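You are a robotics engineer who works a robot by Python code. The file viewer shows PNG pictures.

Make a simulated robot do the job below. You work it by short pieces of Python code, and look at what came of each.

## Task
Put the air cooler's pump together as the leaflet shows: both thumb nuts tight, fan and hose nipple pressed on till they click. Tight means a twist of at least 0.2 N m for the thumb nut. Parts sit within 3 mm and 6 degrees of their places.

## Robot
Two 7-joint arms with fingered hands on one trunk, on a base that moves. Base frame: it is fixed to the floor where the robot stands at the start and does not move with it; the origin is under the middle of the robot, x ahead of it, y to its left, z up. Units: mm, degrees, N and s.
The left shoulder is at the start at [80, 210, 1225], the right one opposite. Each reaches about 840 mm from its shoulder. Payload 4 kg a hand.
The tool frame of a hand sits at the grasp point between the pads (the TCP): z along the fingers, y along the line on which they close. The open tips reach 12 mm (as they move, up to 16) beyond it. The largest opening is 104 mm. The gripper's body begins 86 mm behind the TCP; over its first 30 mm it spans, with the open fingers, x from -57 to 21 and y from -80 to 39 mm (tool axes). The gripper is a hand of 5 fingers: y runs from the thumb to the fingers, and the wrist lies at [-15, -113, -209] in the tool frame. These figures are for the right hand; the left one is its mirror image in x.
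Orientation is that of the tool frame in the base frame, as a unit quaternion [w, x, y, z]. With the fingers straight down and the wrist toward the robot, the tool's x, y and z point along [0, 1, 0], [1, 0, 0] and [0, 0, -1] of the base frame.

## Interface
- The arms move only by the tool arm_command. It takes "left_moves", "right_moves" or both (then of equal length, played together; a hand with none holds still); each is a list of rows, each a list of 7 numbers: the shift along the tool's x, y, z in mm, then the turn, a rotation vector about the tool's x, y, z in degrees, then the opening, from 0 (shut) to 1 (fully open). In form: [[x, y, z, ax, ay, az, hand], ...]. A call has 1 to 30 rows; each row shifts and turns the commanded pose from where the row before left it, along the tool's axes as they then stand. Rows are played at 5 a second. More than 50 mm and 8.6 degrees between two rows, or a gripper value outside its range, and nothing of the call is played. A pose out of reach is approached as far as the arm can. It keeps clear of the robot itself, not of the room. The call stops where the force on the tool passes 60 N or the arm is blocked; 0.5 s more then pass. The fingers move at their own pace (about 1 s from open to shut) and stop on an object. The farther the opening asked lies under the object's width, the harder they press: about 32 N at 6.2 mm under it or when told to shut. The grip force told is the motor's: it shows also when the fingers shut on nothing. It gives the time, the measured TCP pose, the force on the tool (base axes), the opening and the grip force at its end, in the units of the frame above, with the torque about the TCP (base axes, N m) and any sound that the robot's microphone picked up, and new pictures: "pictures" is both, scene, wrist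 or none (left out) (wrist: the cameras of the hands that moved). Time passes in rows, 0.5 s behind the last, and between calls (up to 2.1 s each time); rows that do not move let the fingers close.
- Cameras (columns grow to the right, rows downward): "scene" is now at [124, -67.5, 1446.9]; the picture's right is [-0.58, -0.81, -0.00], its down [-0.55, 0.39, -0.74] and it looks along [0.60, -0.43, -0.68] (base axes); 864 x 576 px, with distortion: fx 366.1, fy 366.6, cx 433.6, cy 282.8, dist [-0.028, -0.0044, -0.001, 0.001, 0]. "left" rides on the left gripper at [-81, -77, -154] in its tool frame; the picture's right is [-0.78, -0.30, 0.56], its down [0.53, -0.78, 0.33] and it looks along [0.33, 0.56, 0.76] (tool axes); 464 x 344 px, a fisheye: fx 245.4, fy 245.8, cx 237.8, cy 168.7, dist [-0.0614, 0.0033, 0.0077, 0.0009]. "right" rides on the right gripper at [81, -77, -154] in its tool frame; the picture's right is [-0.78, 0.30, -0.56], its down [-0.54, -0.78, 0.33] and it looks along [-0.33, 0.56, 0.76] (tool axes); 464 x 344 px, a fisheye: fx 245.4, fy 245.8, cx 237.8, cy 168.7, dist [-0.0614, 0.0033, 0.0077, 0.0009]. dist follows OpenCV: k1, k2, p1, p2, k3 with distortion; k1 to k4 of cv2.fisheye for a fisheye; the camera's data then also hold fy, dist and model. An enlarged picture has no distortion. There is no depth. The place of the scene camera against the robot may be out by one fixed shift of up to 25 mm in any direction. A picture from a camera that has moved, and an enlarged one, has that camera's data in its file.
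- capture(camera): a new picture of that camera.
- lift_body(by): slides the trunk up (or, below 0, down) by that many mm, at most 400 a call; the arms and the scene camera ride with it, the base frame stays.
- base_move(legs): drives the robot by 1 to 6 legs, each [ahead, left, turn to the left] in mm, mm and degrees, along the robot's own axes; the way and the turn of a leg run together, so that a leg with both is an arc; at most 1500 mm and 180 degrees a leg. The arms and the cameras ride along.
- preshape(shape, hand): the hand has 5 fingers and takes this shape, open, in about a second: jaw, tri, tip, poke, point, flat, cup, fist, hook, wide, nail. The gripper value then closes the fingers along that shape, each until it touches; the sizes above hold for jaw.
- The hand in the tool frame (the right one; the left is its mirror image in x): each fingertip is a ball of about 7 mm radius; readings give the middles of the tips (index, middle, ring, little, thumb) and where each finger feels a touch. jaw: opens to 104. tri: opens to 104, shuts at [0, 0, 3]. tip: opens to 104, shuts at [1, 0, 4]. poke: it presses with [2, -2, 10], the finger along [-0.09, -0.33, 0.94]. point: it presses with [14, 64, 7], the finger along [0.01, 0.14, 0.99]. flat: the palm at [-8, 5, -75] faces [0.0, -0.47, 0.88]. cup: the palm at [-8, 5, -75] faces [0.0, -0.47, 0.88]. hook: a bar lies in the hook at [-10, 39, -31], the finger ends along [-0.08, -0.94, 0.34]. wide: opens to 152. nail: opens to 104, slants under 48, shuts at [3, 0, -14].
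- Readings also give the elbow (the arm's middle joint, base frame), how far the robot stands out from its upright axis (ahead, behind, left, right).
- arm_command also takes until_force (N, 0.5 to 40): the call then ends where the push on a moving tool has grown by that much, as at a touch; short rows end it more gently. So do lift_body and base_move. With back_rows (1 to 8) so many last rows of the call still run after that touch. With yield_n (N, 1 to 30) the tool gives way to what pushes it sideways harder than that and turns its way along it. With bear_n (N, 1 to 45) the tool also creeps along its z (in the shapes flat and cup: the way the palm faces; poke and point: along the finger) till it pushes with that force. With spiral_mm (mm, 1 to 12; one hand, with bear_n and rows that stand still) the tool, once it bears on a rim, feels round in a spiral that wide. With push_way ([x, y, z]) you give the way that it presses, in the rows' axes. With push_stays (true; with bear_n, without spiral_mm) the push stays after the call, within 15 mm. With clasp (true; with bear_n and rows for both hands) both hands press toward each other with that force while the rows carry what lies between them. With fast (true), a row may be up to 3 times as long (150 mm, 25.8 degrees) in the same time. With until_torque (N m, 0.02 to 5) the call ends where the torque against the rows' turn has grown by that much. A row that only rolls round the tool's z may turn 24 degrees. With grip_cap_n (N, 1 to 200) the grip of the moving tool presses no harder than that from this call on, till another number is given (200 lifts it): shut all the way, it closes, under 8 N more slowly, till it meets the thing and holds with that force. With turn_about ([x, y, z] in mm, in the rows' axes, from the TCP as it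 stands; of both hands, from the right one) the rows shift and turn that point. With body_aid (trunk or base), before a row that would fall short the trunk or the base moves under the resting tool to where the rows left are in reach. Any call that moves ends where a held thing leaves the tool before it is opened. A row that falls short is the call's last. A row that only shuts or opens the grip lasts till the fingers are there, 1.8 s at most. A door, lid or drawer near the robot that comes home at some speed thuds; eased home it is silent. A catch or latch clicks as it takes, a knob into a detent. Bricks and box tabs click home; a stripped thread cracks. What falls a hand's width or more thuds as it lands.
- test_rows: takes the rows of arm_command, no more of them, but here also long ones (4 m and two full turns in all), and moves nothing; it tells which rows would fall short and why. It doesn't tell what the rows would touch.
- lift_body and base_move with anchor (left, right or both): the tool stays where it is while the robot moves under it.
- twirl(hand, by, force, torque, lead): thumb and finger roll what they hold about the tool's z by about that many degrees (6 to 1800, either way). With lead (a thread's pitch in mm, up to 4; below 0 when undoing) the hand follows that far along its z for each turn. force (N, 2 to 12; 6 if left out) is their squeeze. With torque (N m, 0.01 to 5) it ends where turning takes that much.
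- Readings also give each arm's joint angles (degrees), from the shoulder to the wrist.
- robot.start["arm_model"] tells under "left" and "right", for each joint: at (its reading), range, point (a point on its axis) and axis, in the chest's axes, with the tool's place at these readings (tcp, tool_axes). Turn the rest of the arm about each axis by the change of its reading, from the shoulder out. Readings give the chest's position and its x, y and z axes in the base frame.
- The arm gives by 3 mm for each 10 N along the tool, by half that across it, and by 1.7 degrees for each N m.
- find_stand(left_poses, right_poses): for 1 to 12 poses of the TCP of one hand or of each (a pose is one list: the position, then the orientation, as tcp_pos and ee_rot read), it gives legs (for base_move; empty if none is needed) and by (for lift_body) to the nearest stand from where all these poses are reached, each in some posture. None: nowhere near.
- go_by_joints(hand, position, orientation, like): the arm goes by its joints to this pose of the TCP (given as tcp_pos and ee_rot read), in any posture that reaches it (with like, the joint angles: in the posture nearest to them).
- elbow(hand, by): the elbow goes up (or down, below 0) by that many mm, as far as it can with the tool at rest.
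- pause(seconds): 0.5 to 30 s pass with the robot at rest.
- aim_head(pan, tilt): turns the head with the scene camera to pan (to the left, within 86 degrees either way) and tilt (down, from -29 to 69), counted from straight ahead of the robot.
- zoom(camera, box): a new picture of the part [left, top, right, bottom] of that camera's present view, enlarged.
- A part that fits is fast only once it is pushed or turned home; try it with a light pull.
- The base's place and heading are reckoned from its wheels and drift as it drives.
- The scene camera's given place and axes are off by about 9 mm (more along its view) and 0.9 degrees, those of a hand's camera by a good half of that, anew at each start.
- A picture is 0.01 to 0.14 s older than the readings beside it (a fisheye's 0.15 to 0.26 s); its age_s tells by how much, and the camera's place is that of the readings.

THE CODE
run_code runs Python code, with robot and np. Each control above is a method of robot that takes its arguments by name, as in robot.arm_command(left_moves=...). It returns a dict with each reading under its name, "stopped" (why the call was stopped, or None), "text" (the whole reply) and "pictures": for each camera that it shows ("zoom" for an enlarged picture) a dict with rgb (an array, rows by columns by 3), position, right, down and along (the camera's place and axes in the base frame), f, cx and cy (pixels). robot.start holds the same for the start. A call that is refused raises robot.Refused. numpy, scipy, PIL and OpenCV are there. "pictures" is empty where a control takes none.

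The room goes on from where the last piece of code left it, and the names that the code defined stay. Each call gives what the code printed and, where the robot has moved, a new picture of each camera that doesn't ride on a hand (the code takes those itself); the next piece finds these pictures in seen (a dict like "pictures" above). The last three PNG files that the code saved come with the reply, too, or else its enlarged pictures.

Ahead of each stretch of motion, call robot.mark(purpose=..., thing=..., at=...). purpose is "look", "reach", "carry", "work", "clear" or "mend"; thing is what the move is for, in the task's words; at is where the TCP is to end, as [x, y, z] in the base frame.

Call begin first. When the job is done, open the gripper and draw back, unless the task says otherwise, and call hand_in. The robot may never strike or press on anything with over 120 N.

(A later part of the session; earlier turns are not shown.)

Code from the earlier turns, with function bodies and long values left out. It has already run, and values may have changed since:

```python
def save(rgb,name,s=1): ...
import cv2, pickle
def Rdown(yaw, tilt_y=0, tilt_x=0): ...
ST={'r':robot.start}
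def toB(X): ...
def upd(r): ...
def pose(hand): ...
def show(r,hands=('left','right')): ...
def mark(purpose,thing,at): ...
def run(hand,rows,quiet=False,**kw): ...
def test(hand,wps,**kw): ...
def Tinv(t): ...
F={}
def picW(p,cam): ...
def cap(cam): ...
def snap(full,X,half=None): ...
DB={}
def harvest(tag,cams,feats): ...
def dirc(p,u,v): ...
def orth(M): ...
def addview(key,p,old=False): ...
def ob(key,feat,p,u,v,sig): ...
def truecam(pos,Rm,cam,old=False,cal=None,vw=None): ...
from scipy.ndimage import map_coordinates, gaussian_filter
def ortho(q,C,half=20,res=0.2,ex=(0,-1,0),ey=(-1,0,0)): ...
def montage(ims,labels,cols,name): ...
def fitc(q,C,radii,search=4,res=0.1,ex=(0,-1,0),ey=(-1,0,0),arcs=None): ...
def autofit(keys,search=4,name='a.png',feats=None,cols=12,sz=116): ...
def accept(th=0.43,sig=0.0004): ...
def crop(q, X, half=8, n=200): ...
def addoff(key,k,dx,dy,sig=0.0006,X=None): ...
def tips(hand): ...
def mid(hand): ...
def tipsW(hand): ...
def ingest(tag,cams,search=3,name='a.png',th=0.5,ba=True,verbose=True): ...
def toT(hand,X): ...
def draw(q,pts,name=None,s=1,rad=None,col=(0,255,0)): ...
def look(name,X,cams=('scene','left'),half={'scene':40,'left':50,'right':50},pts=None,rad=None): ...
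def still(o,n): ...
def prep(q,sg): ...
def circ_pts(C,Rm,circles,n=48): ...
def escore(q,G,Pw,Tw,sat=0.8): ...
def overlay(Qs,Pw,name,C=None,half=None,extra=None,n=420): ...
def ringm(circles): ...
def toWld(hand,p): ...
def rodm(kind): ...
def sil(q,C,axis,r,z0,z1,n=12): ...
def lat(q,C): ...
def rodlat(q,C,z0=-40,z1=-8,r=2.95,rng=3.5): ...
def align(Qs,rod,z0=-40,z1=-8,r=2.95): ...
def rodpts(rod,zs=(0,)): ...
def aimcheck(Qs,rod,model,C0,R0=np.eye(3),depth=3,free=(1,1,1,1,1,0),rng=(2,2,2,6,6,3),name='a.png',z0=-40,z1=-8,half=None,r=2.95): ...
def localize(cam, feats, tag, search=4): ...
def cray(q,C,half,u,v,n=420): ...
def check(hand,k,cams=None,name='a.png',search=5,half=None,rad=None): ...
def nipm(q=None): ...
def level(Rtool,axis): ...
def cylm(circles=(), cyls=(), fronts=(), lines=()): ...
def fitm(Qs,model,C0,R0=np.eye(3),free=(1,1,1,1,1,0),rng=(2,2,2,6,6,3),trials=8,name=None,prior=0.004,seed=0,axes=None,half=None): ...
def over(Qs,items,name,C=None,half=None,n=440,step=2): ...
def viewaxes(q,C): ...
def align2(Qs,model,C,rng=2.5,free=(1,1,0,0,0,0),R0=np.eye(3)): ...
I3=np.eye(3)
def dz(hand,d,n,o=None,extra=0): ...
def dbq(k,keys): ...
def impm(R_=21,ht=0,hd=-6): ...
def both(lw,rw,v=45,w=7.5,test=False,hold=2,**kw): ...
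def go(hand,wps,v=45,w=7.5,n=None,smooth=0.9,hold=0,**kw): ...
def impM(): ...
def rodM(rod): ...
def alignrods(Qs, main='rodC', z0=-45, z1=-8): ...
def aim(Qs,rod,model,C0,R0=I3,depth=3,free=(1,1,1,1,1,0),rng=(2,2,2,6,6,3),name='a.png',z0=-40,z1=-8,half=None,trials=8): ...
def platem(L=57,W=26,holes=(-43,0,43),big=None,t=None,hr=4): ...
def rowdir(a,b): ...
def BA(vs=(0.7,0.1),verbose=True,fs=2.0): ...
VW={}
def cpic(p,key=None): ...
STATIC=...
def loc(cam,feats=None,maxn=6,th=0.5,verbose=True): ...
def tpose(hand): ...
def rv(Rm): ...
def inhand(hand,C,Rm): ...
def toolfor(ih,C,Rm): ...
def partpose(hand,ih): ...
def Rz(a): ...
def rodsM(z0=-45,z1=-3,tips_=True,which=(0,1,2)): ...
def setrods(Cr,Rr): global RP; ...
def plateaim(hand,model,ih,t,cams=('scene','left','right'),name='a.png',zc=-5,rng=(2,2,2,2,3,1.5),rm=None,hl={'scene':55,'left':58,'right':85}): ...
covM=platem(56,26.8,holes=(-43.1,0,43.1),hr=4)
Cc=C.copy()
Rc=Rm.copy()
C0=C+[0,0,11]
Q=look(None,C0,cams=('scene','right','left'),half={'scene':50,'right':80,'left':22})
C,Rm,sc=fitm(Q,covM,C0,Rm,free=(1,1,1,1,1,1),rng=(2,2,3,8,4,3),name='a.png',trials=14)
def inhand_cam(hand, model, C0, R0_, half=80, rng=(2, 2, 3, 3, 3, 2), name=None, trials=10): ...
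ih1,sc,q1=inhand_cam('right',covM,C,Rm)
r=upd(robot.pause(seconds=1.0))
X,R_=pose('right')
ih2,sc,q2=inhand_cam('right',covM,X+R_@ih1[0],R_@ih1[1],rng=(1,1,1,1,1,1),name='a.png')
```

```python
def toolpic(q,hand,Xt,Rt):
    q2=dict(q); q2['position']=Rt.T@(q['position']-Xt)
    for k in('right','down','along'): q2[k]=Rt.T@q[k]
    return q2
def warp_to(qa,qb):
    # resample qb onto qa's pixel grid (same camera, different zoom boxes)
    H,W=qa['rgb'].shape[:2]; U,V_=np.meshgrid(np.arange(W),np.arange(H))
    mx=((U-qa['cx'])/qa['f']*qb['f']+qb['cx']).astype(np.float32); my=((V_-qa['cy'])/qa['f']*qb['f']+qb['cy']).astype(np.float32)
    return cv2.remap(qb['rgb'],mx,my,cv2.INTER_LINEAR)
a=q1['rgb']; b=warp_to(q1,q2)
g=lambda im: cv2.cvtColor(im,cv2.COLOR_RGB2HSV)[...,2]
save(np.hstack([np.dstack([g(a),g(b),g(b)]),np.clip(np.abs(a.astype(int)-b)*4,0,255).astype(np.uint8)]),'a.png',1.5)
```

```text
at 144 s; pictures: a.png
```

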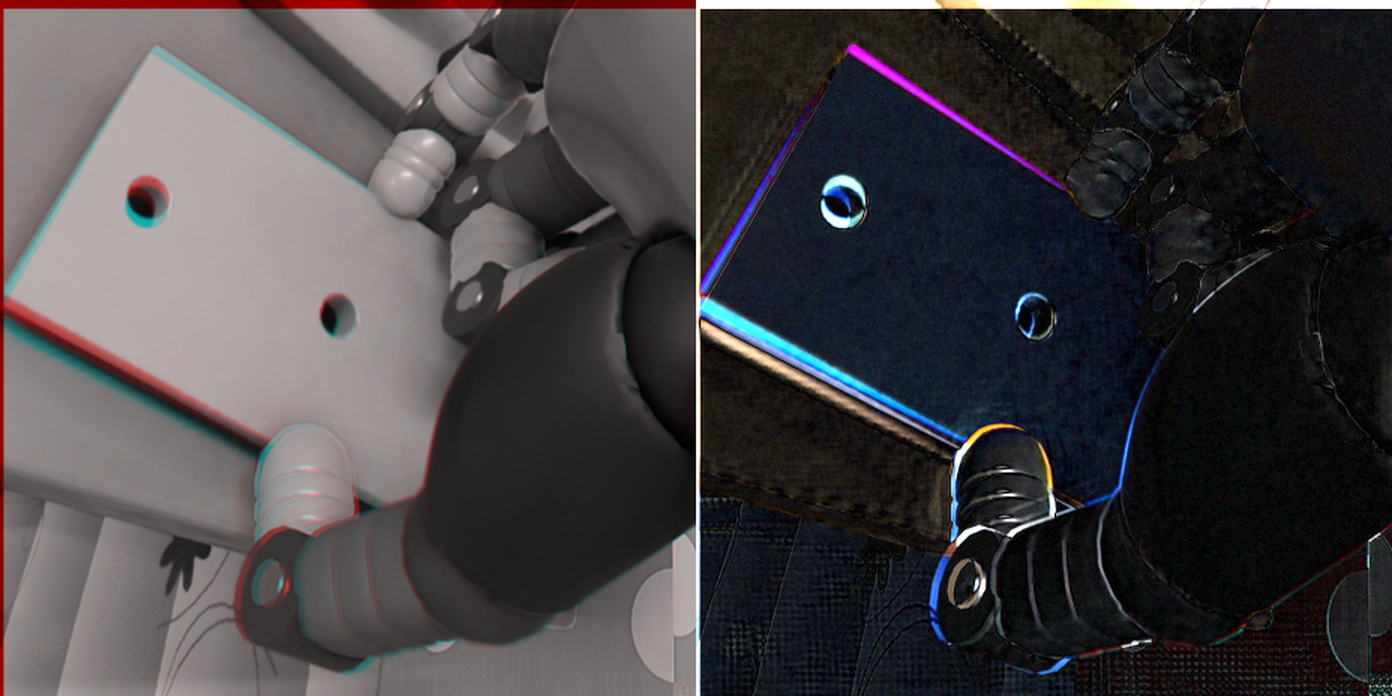

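```python
r=upd(robot.pause(seconds=1.0)); show(r,['right'])
X,R_=pose('right')
ih3,sc,q3=inhand_cam('right',covM,X+R_@ih2[0],R_@ih2[1],rng=(1,1,1,1,1,1)); print(ih3[0],rv(Rdown(0)@ih3[1]),sc)
a=q2['rgb']; b=warp_to(q2,q3)
save(np.hstack([np.dstack([g(a),g(b),g(b)]),np.clip(np.abs(a.astype(int)-b)*4,0,255).astype(np.uint8)]),'a.png',1.0)
```

```text
right t 145.4 X [ 408.03 -332.16  857.5 ] yaw -8.4 z [-0.01 -0.   -1.  ] F [-0.05 -0.13 -0.9 ] M [-0.02  0.03 -0.04] open 52.1 grip 12.5 q [99.0, 55.4, -110.0, 115.3, 29.2, -58.6, 37.7]
  > left_mean force : [0.1, -0.03, 0.04]
  > right_mean force : [-0.18, -0.11, -0.25]
  > right_touch : [[-0.2, 26.1, -10.9], None, None, None, [-2.0, -27.6, -3.3]]
[  3.56  -1.15 -10.53] [-0.24 -6.47  0.21] [0.52]
at 145 s; pictures: scene, a.png
```

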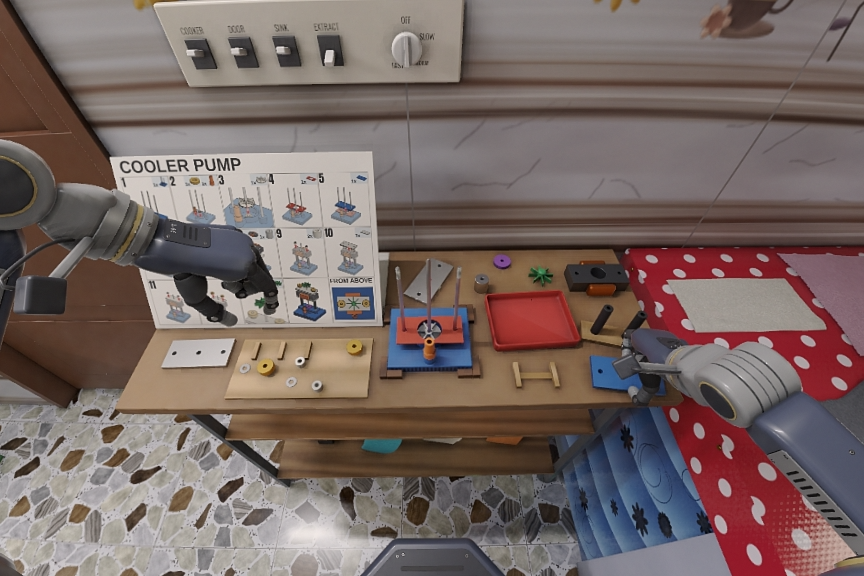

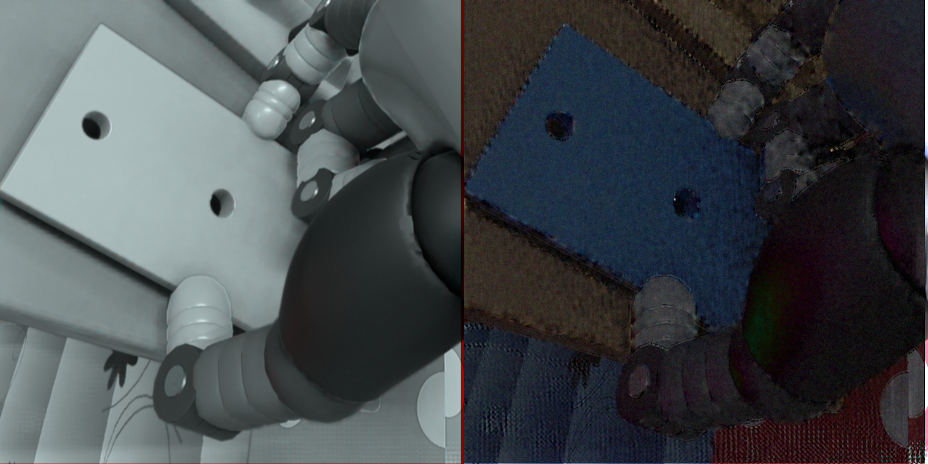

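```python
ih=ih3
Xt,Rt=toolfor(ih,np.r_[F['rodC'][:2],1059.4+6+7.3],RP); X0,R0=pose('right'); print(Xt,Rt.round(3))
Rh=level(R0,R0@ih[1][:,2])
wps=[(X0+[-2,0,45],Rh,0),([412,-270,985],Rt,0),([440,-120,1080],Rt,0),(Xt+[-4,-10,20],Rt,0),(Xt,Rt,0)]
test('right',wps,v=26)
r=go('right',wps,v=26,smooth=1.2,hold=2)
C,Rm,Qa=plateaim('right',covM,ih,7.3,rng=(2,2,2,3,3,2))
```

```text
[ 483.78   -7.83 1062.09] [[-0.01  0.99 -0.11]
 [ 1.    0.01  0.  ]
 [ 0.   -0.11 -0.99]]
20 every row is in reach
right fingertips at the last pose, as now bent (base frame): [[664.0, -436.0, 1071.0], [635.0, -436.0, 1121.0], [628.0, -450.0, 1128.0], [622.0, -460.0, 1133.0], [607.0, -413.0, 1077.0]]
right t 150.3 X [ 483.29   -8.09 1062.7 ] yaw 0.4 z [-0.11  0.   -0.99] F [ 0.51 -0.44 -0.7 ] M [-0.03  0.01  0.01] open 52.4 grip 11.9 q [15.4, 89.3, -75.5, 96.1, 60.4, -97.5, 74.5]
  > left_mean force : [0.44, 0.13, 0.3]
  > right_mean force : [-0.31, 0.19, -0.43]
  > right_touch : [[0.3, 25.0, -11.2], None, None, None, [-2.4, -27.2, -3.1]]
  > right joints allow a turn about the tool's z of : [100.0, -150.0]
loc left ['nutL', 'spB', 'wB', 'spA', 'wA'] [-0.22  0.38  0.03  0.04  0.01 -0.03] res 0.4
loc right ['nutR', 'spB', 'spA', 'wB', 'nutL'] [ 0.37  0.96 -1.27  0.06 -0.06  0.09] res 0.7
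  rods in scene 0.08 [0.76];  rods in left -0.1 [0.69];  rods in right -1.49 [0.09];
plate [ 483.74   -3.57 1071.59] rot rel [-3.89  0.61  0.55] [0.66, 0.74, 0.21] pred [ 483.94   -3.34 1072.01]
    rodL [-0.55  0.09 17.85]
    rodC [-0.12  0.25  4.86]
    rodR [ 0.31  0.4  23.67]
at 150 s; pictures: scene, a.png
```

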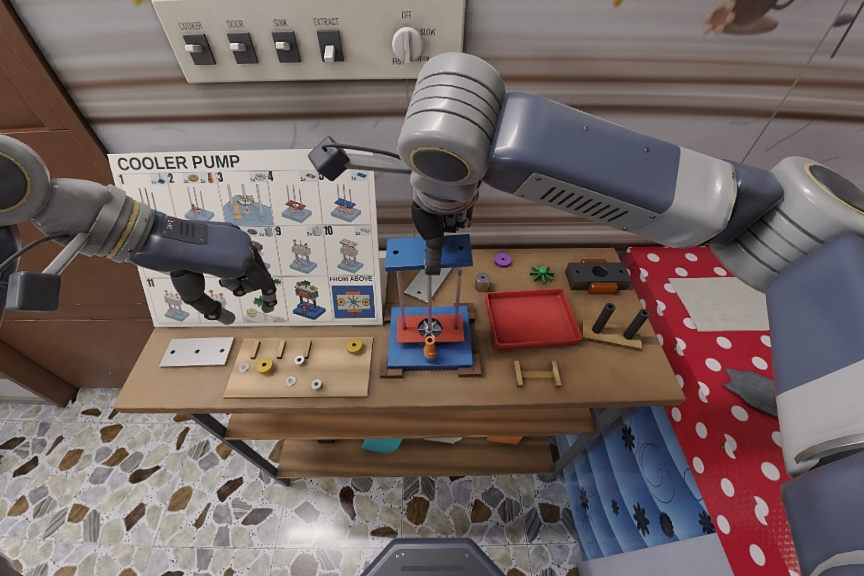

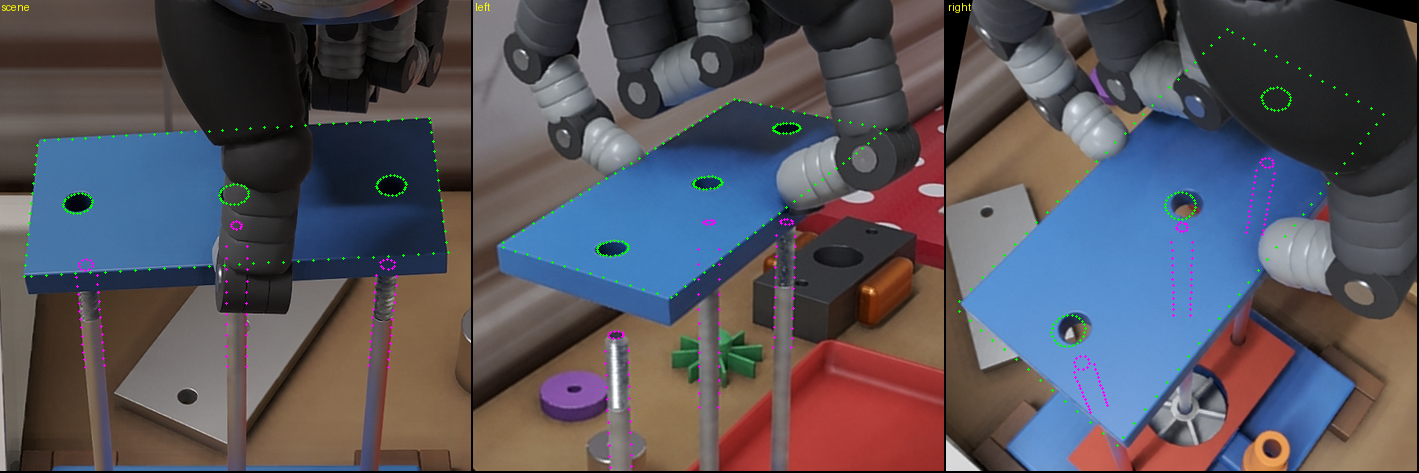

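```python
def plateaim(hand,model,ih,t,cams=('scene','left','right'),name='a.png',zc=-5,rng=(2,2,2,2,3,1.5),rm=None,hl={'scene':55,'left':58,'right':85},doloc=True):
    for c in cams:
        if c!='scene' and doloc: loc(c,maxn=5,verbose=False)
    C0,R0_=partpose(hand,ih)
    Q=look(None,(C0+F['rodC'])/2+[0,0,zc-10],cams=cams,half=hl)
    rm=rm or rodsM(-60,-18,tips_=False); Qa={}
    for c,q in Q.items():
        A=viewaxes(q,F['rodC']); Ci,_,sc=fitm({c:q},rm,F['rodC'],RP,free=(1,0,0,0,0,0),rng=(1.0,1,1,1,1,1),trials=3,axes=A)
        q2=dict(q)
        if sc[0]>0.35: q2['position']=q['position']-(Ci-F['rodC'])
        Qa[c]=q2; print('  rods in',c,round(float((Ci-F['rodC'])@A[:,0]),2),sc,end=';')
    print()
    C,Rm,sc=fitm(Qa,model,C0,R0_,free=(1,1,1,1,1,1),rng=rng,trials=12)
    print('plate',C,'rot rel',rv(Rm@RP.T),sc,'pred',C0)
    for y,k in((43.05,'rodL'),(0,'rodC'),(-43.05,'rodR')): print('   ',k,C+Rm@[0,y,-t]-F[k])
    over(Qa,[(model,C,Rm),(rodsM(),F['rodC'],RP)],name,C=(C+F['rodC'])/2-[0,0,10],half=66,n=470)
    return C,Rm,Qa
def carrypart(hand,C,Rm,Ct,Rt):
    # tool pose (in reading terms) that moves the part from (C,Rm) to (Ct,Rt)
    X,R_=pose(hand); D=Rt@Rm.T
    Xc,_=tpose(hand); return X+(np.array(Ct)+D@(Xc-C)-Xc),D@R_
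ih=inhand('right',C,Rm)
X1,R1=carrypart('right',C,Rm,np.r_[F['rodC'][:2],C[2]-0.5],RP); X2=X1+[0,0,-17.3]
r=go('right',[(X1,R1,0),(X2,R1,0)],v=4.5,w=2.5,smooth=0.2,until_force=2.5,hold=1)
C,Rm,Qa=plateaim('right',covM,ih,7.3,rng=(1.5,1.5,2,3,2,2))
```

```text
right t 152.1 X [ 484.48   -8.34 1043.9 ] yaw 0.4 z [-0.1   0.07 -0.99] F [-0.54 -0.01 -0.3 ] M [ 0.04 -0.02 -0.02] open 52.4 grip 11.9 q [18.3, 85.2, -76.3, 99.0, 57.2, -93.7, 76.2]
  > right_touch : [[0.6, 25.8, -11.5], None, None, None, [-3.3, -27.9, -2.5]]
  > right joints allow a turn about the tool's z of : [120.0, -160.0]
  rods in scene 0.15 [0.57];  rods in left -0.29 [0.61];  rods in right -0.2 [0.02];
plate [ 484.49   -4.69 1053.02] rot rel [-0.45 -0.04 -0.51] [0.63, 0.71, 0.45] pred [ 484.17   -4.5  1054.31]
    rodL [ 1.1  -0.48  1.83]
    rodC [  0.71  -0.43 -13.73]
    rodR [ 0.33 -0.38  2.51]
at 152 s; pictures: scene, a.png
```

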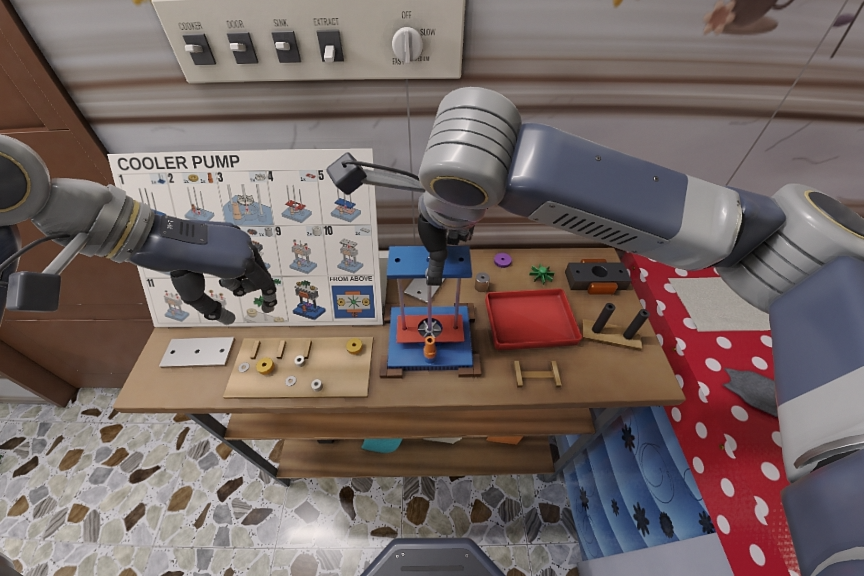

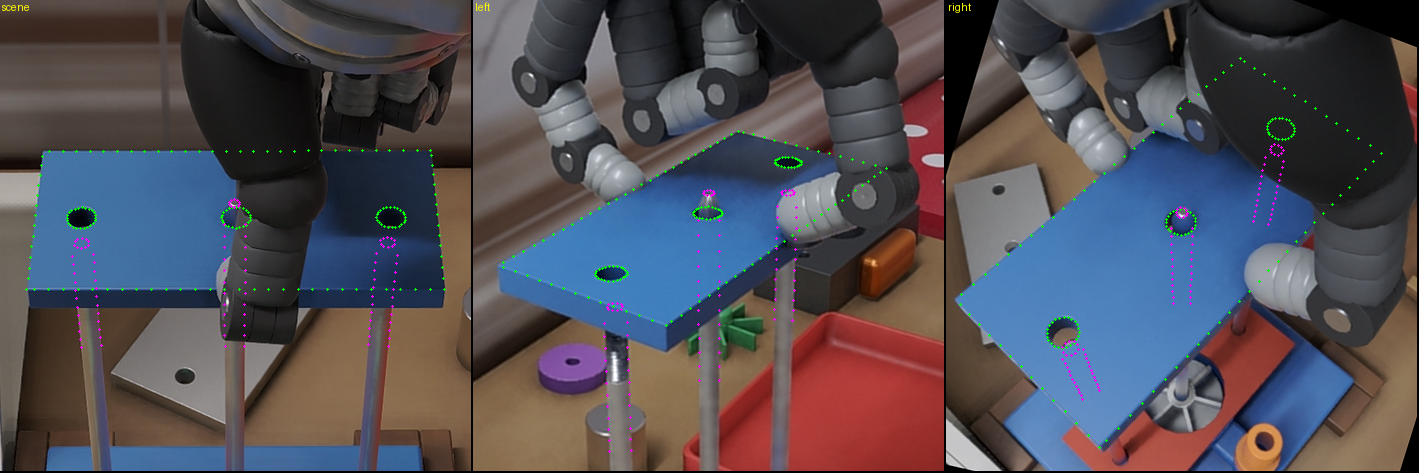

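```python
ih=inhand('right',C,Rm)
X1,R1=carrypart('right',C,Rm,np.r_[F['rodC'][:2],C[2]-0.3],RP); X2=X1+[0,0.5,-38]
r=go('right',[(X1,R1,0),(X2,R1,0)],v=4.5,w=2.5,smooth=0.15,until_force=3)
Q=look('a.png',F['rodC']+[0,0,-30],cams=('scene','left','right'),half={'scene':55,'left':55,'right':85})
```

```text
right t 154.6 X [ 483.22   -8.45 1005.5 ] yaw 0.8 z [-0.1   0.08 -0.99] F [ 0.61 -0.93  0.3 ] M [ 0.01  0.   -0.01] open 52.4 grip 11.8 q [19.6, 81.4, -80.8, 100.0, 53.4, -89.5, 77.5]
  > right_touch : [[0.9, 26.0, -12.2], None, None, None, [-3.0, -27.0, -2.4]]
  > right joints allow a turn about the tool's z of : [130.0, -170.0]
at 155 s; pictures: scene, a.png
```

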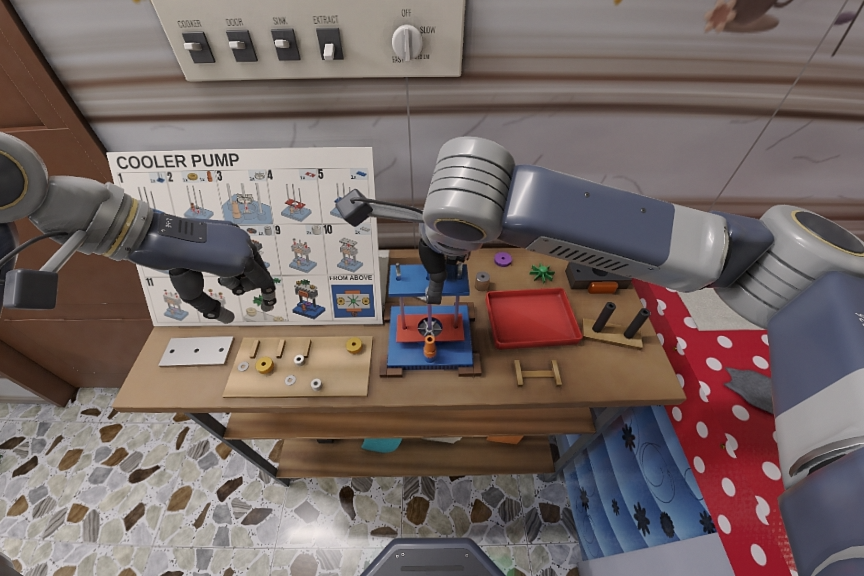

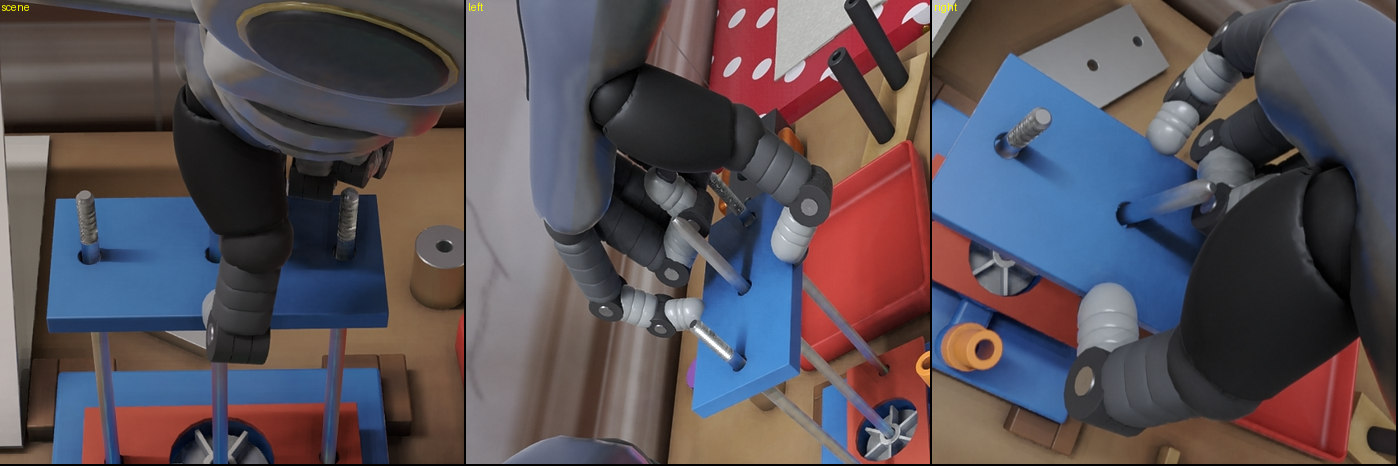

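```python
r=run('right',dz('right',-10,3),until_force=2.5)
mark('clear','blue cover',pose('right')[0]+[0,0,70])
r=run('right',still(0.64,2))
loc('left',maxn=4)
Q=look(None,[484,-4,893],cams=('scene','left','right'),half={'scene':50,'left':45,'right':70})
C,Rm,sc=fitm({k:Q[k] for k in('scene','left')},covM,[483.8,-4.3,895.7],RP,free=(1,1,1,1,1,1),rng=(1.5,1.5,2,2,2,1),trials=8); print(C,rv(Rm),sc)
over(Q,[(covM,C,Rm)],'a.png',half=68,n=470,step=3)
```

```text
right t 155.8 X [ 482.85   -6.54 1001.4 ] yaw 0.8 z [-0.1   0.08 -0.99] F [0.5 0.1 0.5] M [-0.02  0.04  0.02] open 52.4 grip 11.9 q [19.6, 80.7, -81.2, 100.0, 52.7, -89.2, 77.4]
STOPPED: stopped in row 3 (right hand): the force on the tool changed by as much as was asked; the commanded pose now lies on the row's line, as far along as the tool got
  > right_touch : [[0.4, 26.1, -11.5], None, None, None, [-3.3, -27.0, -2.6]]
  > right joints allow a turn about the tool's z of : [130.0, -170.0]
  > stopped in row 3 (right hand) : the force on the tool changed by as much as was asked; the commanded pose now lies on the row's line, as far along as the tool got
right t 157.5 X [ 483.11   -7.41 1005.5 ] yaw 0.9 z [-0.1   0.07 -0.99] F [-2.47 -0.07 10.5 ] M [-0.47 -0.1  -0.11] open 65.8 grip 0.1 q [19.2, 81.4, -80.9, 99.8, 52.9, -89.9, 77.3]
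  > left_mean force : [-0.15, 0.01, 0.05]
  > right_mean force : [0.04, -0.24, 3.57]
  > right_touch : [None, None, None, [-39.3, -1.0, -40.3], None]
  > right joints allow a turn about the tool's z of : [130.0, -170.0]
  > heard : thud
loc left ['nutL', 'spB', 'wB', 'spA'] [ 0.43 -0.28  0.95 -0.07 -0.09  0.06] res 0.4
[483.54  -5.38 896.84] [-0.25  0.17  1.08] [0.57, 0.6]
at 157 s; pictures: scene, a.png
```

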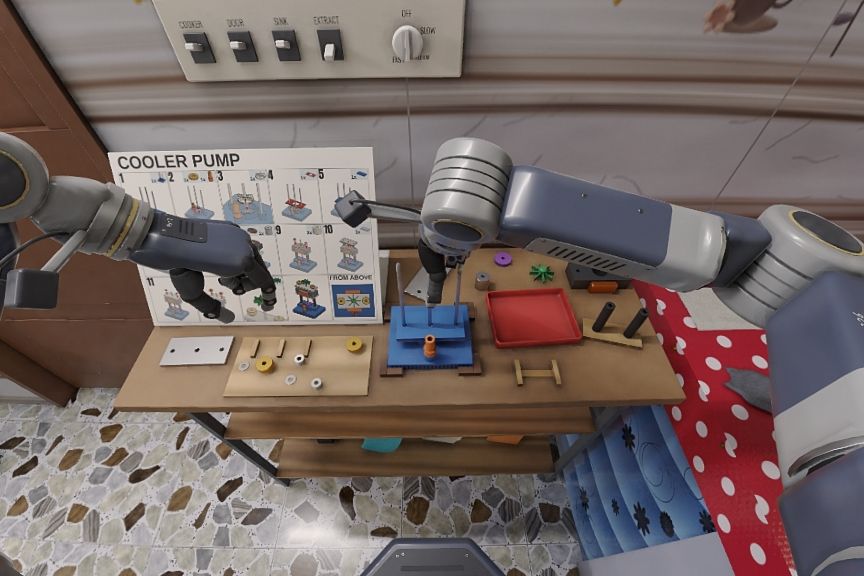

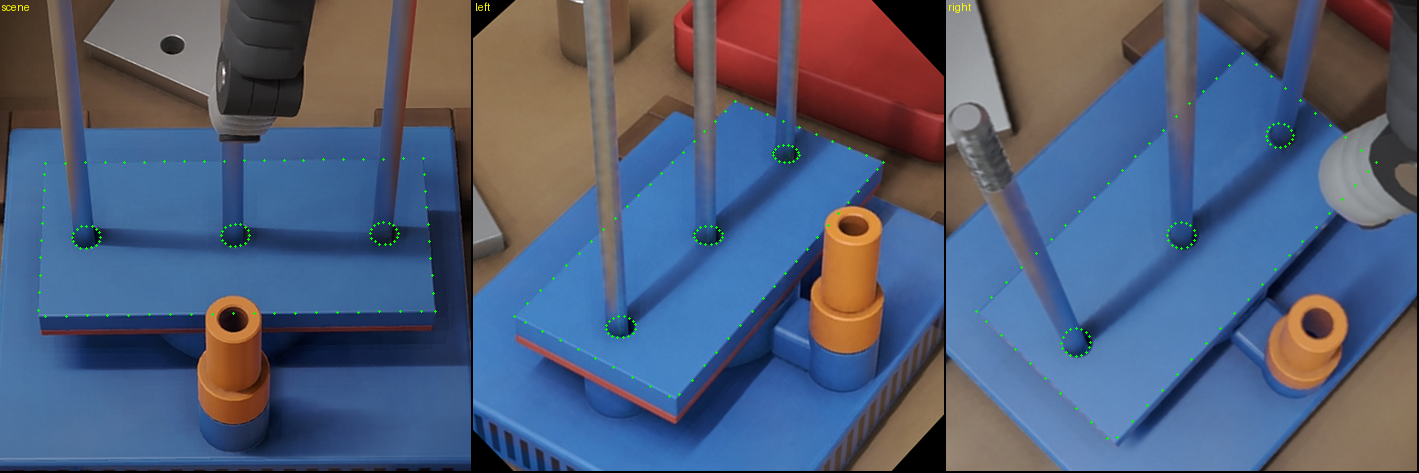

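```python
X0,R0=pose('right')
r=go('right',[(X0+[0,-3,45],R0,0.64),(X0+[5,-45,72],Rdown(12),0.5)],v=24,smooth=0.5,hold=1)
views=[cpic(DB[k]['full'],k) for k in(('start','scene'),('A','scene'),('G','right'),('A','right'),('start','right'))]
def sweep(C,half,xs,pairs):
    out=[]
    for x in xs:
        ims=[cv2.cvtColor(ortho(q,[x,C[0],C[1]],half,1.0,(0,-1,0),(0,0,-1)),cv2.COLOR_RGB2GRAY).astype(float) for q in views]
        ims=[gaussian_filter(i,1.5)-gaussian_filter(i,8) for i in ims]
        out.append([np.corrcoef(ims[a].ravel(),ims[b].ravel())[0,1] for a,b in pairs])
    return np.array(out)
xs=np.arange(700,790,2.)
for C_ in((-120,960),(-200,930),(-60,1010)):
    s=sweep(C_,55,xs,[(0,1),(1,2),(1,3),(0,4)]); print(C_,xs[s.argmax(0)],s.max(0))
save(DB[('G','right')]['full']['rgb'],'a.png',1.6)
```

```text
right t 159.3 X [ 489.85  -55.28 1072.2 ] yaw 11.8 z [-0.    0.01 -1.  ] F [-0.51  0.44 -0.5 ] M [-0.04 -0.02  0.  ] open 54.4 grip 9.1 q [29.1, 87.2, -73.5, 106.0, 59.1, -88.9, 60.6]
  > right joints allow a turn about the tool's z of : [120.0, -180.0]
(-120, 960) [716. 718. 726. 708.] [0.98 0.26 0.95 0.92]
(-200, 930) [718. 724. 724. 716.] [0.99 0.14 0.5  0.23]
(-60, 1010) [716. 720. 720. 706.] [0.98 0.96 0.94 0.94]
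at 159 s; pictures: scene, a.png
```

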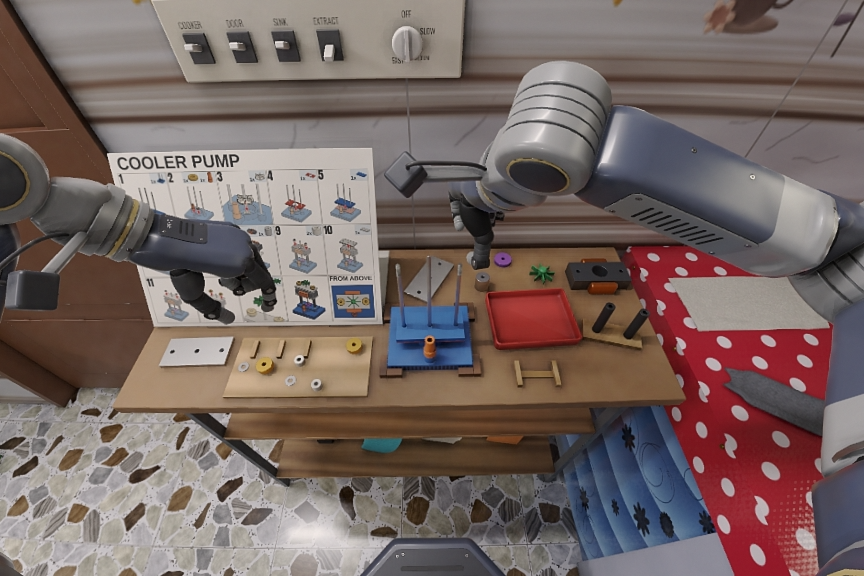

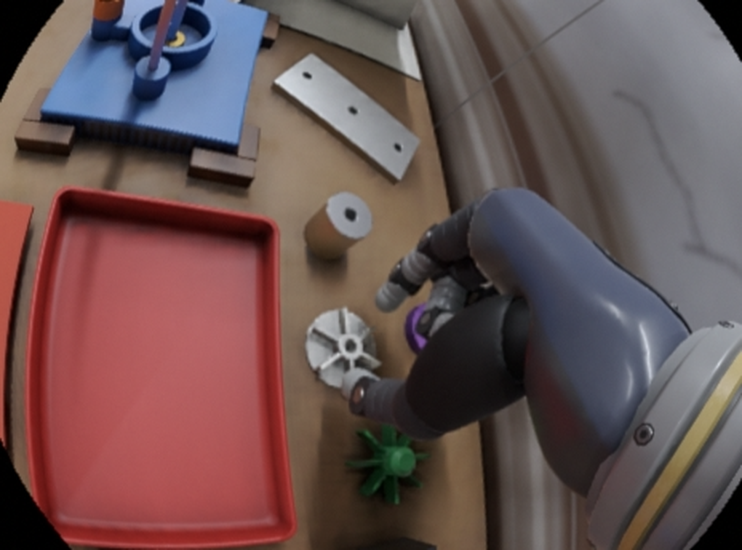

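```python
loc('left',maxn=4)
qG=cpic(DB[('G','right')]['full'],('G','right'))
qS=cpic(snap(cap('scene'),[720,30,920],40)); qL=cpic(snap(cap('left'),[720,30,940],40))
seam=cylm(lines=[((0,0,-40),(0,0,40))])
over({'s':qS,'l':qL,'G':qG},[(seam,np.array([720,32,925.]),I3)],'a.png',half=50,step=4)
Ck=toWld('right',[-20,25,-45])
Q=look(None,Ck,cams=('scene','left','right'),half={'scene':55,'left':40,'right':60})
over(Q,[(cylm(lines=[((0,0,0),(0,0,1))]),Ck,I3)],'b.png',C=Ck,half=65,n=460)
print(tips('right'))
```

```text
loc left ['nutL', 'spB', 'wB', 'spA'] [ 0.88 -0.59  0.58 -0.1  -0.13  0.04] res 0.2
[[  1.1  30.3  -9.1]
 [ -9.6  -3.9 -48.7]
 [-24.9  -7.6 -57.1]
 [-35.5  -7.3 -63. ]
 [ -0.5 -31.  -10.5]]
at 159 s; pictures: a.png, b.png
```

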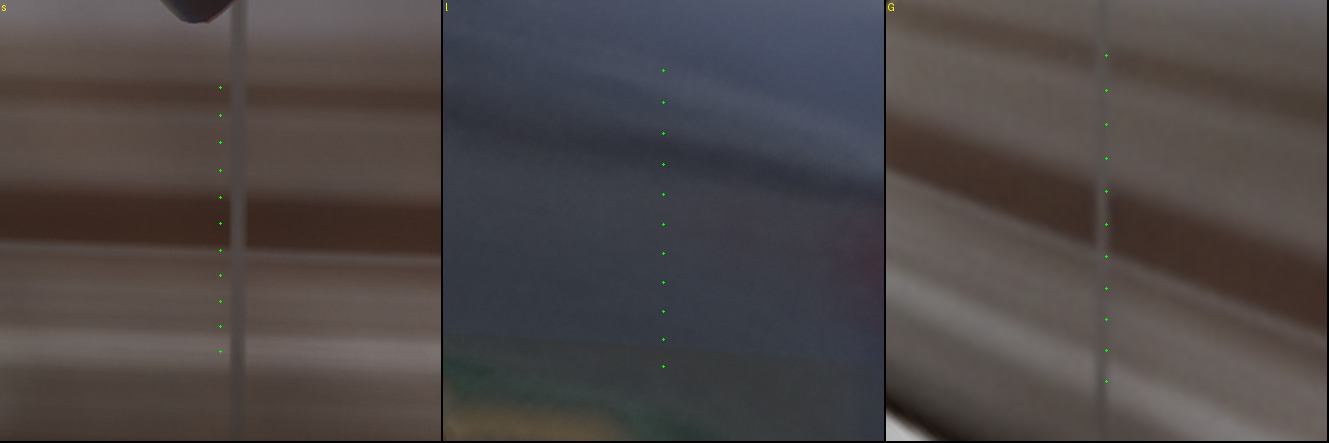

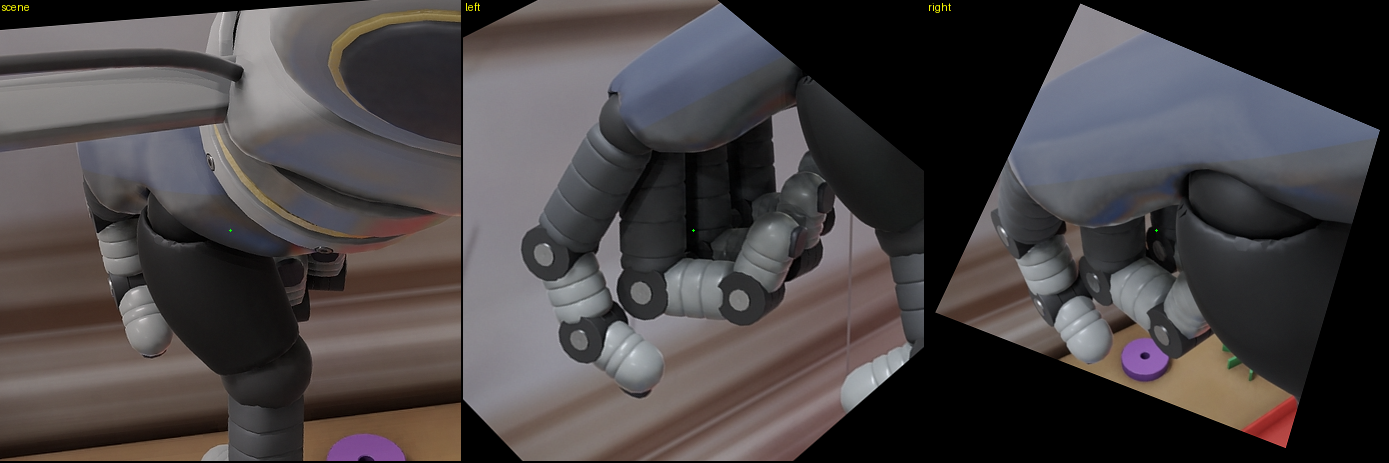

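```python
RS=Rdown(95,-25); print(RS.round(2))
pn=np.array([1.3,-0.6,-9.0])
G=np.r_[F['slinger'][:2],850.6+4.0+15]
wps=[([560,-130,1010],Rdown(60,-14),0.42),(G-RS@pn+[-22,0,35],RS,0.39),(G-RS@pn,RS,0.39)]
test('right',wps+[(G-RS@pn-[0,0,15],RS,0.39)],v=32)
```

```text
[[-0.9  -0.09  0.42]
 [-0.08  1.    0.04]
 [-0.42  0.   -0.91]]
15 every row is in reach
right fingertips at the last pose, as now bent (base frame): [[762.0, -606.0, 855.0], [744.0, -636.0, 895.0], [754.0, -642.0, 909.0], [760.0, -645.0, 919.0], [744.0, -664.0, 856.0]]
at 159 s; pictures: scene
```

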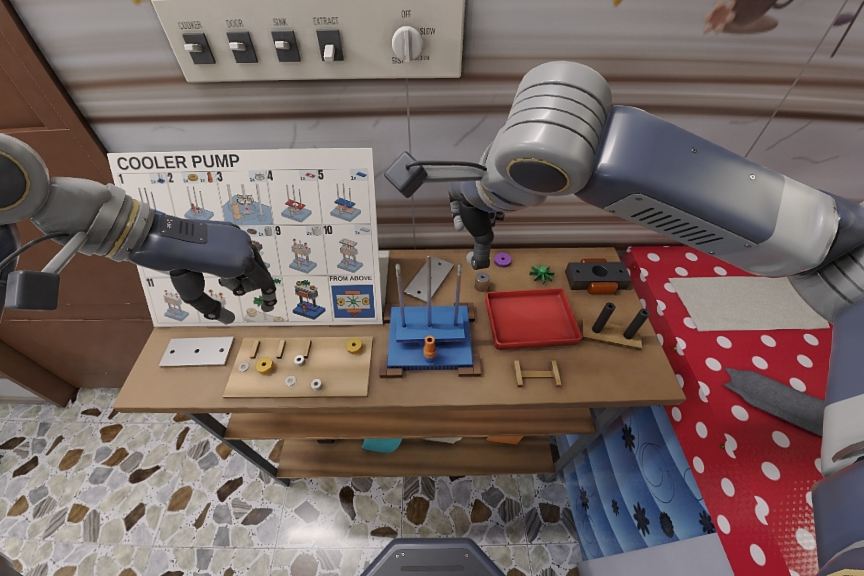

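```python
mark('reach','purple slinger',G-RS@pn-[0,0,15])
r=go('right',wps,v=32,smooth=0.7,hold=2)
STATIC.remove('slinger')
loc('right',maxn=4); Xp,Rp=tpose('right'); print('pinch point',Xp+Rp@pn,tips('right')[[0,4]])
o=check('right','slinger',cams=('scene','right'),half={'scene':45,'right':75})
```

```text
right t 163.7 X [ 680.21 -153.62  861.3 ] yaw 95.1 z [ 0.42  0.04 -0.91] F [-0.72 -0.09  0.5 ] M [0.02 0.03 0.05] open 41.2 grip 0.1 q [23.7, 65.7, -70.6, 35.4, 102.0, -59.9, -108.5]
  > left_mean force : [0.04, -0.03, -0.11]
  > right_mean force : [0.18, 0.19, -0.03]
  > right joints allow a turn about the tool's z of : [50.0, -30.0]
loc right ['rotor', 'plBf', 'plBc', 'plBn'] [ 2.41 -0.39 -0.5  -0.09 -0.05 -0.18] res 0.2
pinch point [ 678.04 -155.63  868.36] [[  1.3  27.5 -13.9]
 [  1.  -29.6 -13.9]]
scene slinger [ 675.12 -158.07  858.47] d [-0.3  0. ] sc 0.55 tool [ 6.14 -3.98  0.22]
right slinger [ 675.02 -158.77  858.47] d [-0.4 -0.7] sc 0.56 tool [ 6.29 -4.67  0.15]
at 164 s; pictures: scene, a.png
```

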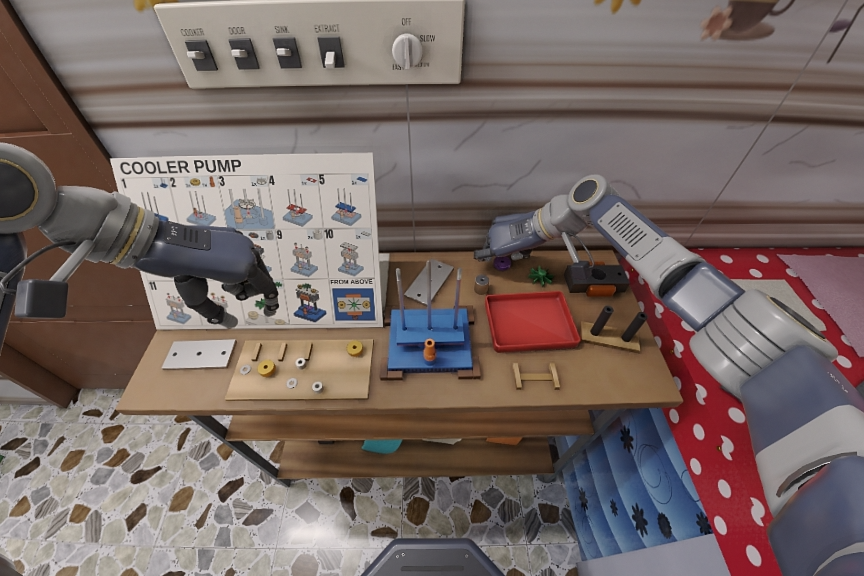

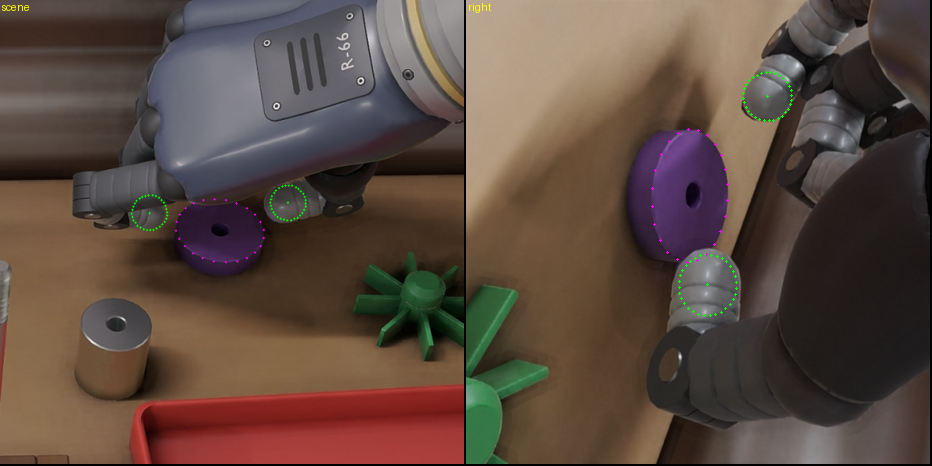

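```python
X0,R0=pose('right'); down=[float(a) for a in R0.T@[0,0,-1.]]
rows=dz('right',[-2.5,-2.6,-4],1)+dz('right',-5.5,1)+still(0.39,4)
r=run('right',rows,bear_n=3,push_way=down); print(tipsW('right')[[0,4]])
if r.get('right_touch') and not r['stopped']:
    r=run('right',still(0,3),bear_n=3,push_way=down,grip_cap_n=7); print(tips('right')[[0,4]])
Q=look('a.png',F['slinger'],cams=('scene','right'),half={'scene':30,'right':50})
```

```text
right t 165.4 X [ 677.45 -156.85  845.6 ] yaw 95.1 z [ 0.42  0.04 -0.91] F [1.18 0.28 2.9 ] M [ 0.08  0.04 -0.07] open 42.2 grip 0.1 q [23.3, 64.2, -69.9, 33.7, 101.9, -59.3, -110.8]
  > left_mean force : [-0.14, 0.02, -0.08]
  > right_mean force : [0.24, -0.1, 1.11]
  > right_touch : [[4.9, 23.9, -6.5], None, None, None, None]
  > right joints allow a turn about the tool's z of : [50.0, -30.0]
[[ 667.92 -130.14  857.73]
 [ 672.4  -186.17  858.68]]
right t 166.9 X [ 677.44 -155.55  847.9 ] yaw 95.1 z [ 0.42  0.04 -0.91] F [0.49 0.64 2.  ] M [-0.    0.03 -0.01] open 30.1 grip 7.6 q [23.4, 64.3, -69.9, 33.9, 101.8, -59.3, -110.5]
  > left_mean force : [-0.19, 0.06, 0.17]
  > right_mean force : [0.36, 0.89, 2.91]
  > right_touch : [[-0.7, 17.3, -8.1], None, None, None, [2.2, -17.8, -8.7]]
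  > right joints allow a turn about the tool's z of : [50.0, -30.0]
[[  1.9  22.6 -13.7]
 [  2.4 -23.9 -15.5]]
at 167 s; pictures: scene, a.png
```

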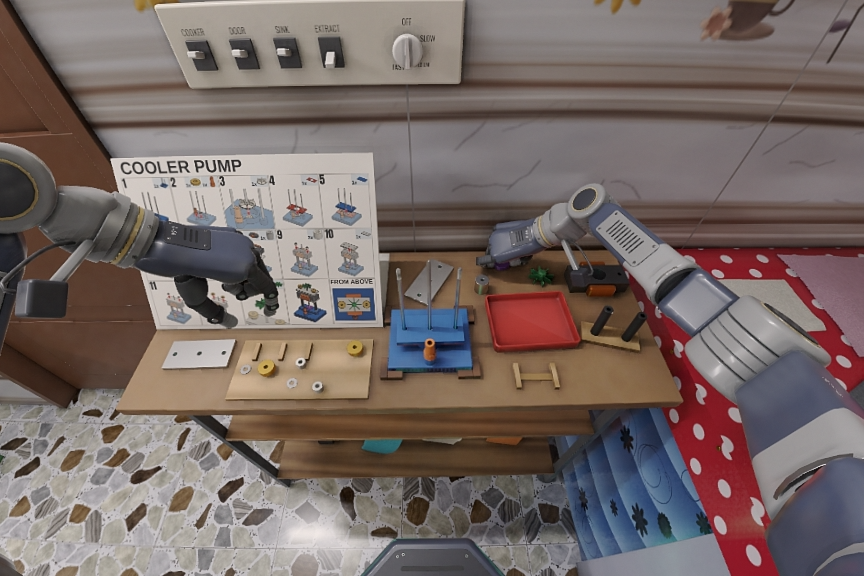

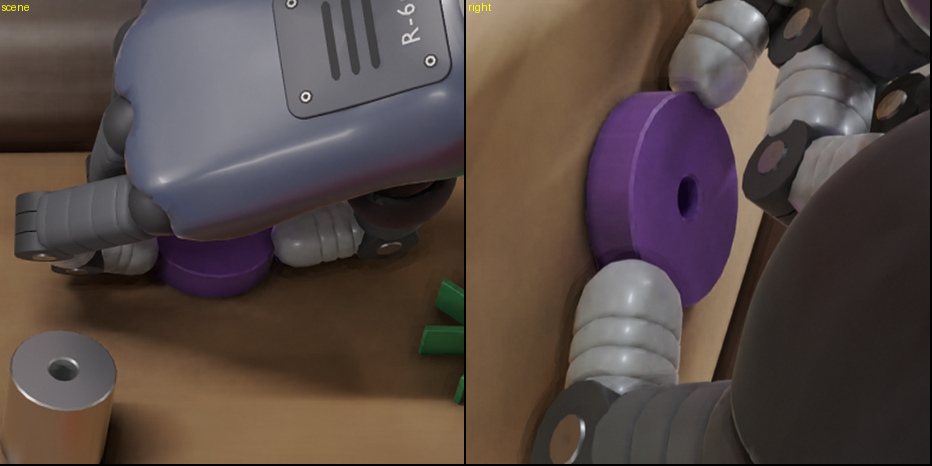

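```python
mark('carry','purple slinger',F['rodC']+[0,0,-15])
X0,R0=pose('right')
r=go('right',[(X0+[-2,0,12],R0,0),(X0+[-14,0,40],R0,0)],v=10,smooth=0.5,hold=2)
slM=cylm(circles=[(3.8,0),(17.8,0)],cyls=[(18,-7.5,-0.5)],fronts=[(17.9,-7.9)])
loc('right',maxn=4)
C0=F['slinger']+[-14,0,39]
Q=look(None,C0,cams=('scene','right'),half={'scene':30,'right':50})
C,Rm,sc=fitm(Q,slM,C0,rng=(3,2,3,10,14,1),name='a.png',trials=14); print(C,Rm[:,2].round(3),sc,inhand('right',C,Rm)[0])
```

```text
right t 168.7 X [ 661.28 -157.41  886.1 ] yaw 95.1 z [ 0.42  0.04 -0.91] F [-0.9  -0.71  0.9 ] M [-0.04  0.   -0.01] open 29.7 grip 3.0 q [29.2, 65.5, -71.2, 45.7, 98.3, -61.0, -101.7]
  > left_mean force : [0.49, 0.18, -0.17]
  > right_mean force : [0.46, -0.05, -0.32]
  > right_touch : [[-1.6, 17.0, -7.5], None, None, None, [0.2, -18.6, -8.9]]
  > right joints allow a turn about the tool's z of : [250.0, -50.0]
loc right ['rotor', 'plBf', 'plBc', 'plBn'] [-0.21  0.88  0.64  0.05 -0.01  0.03] res 0.3
[ 661.79 -156.04  896.49] [ 0.02 -0.    1.  ] [0.31, 0.47] [-4.81  0.31 -8.41]
at 169 s; pictures: scene, a.png
```

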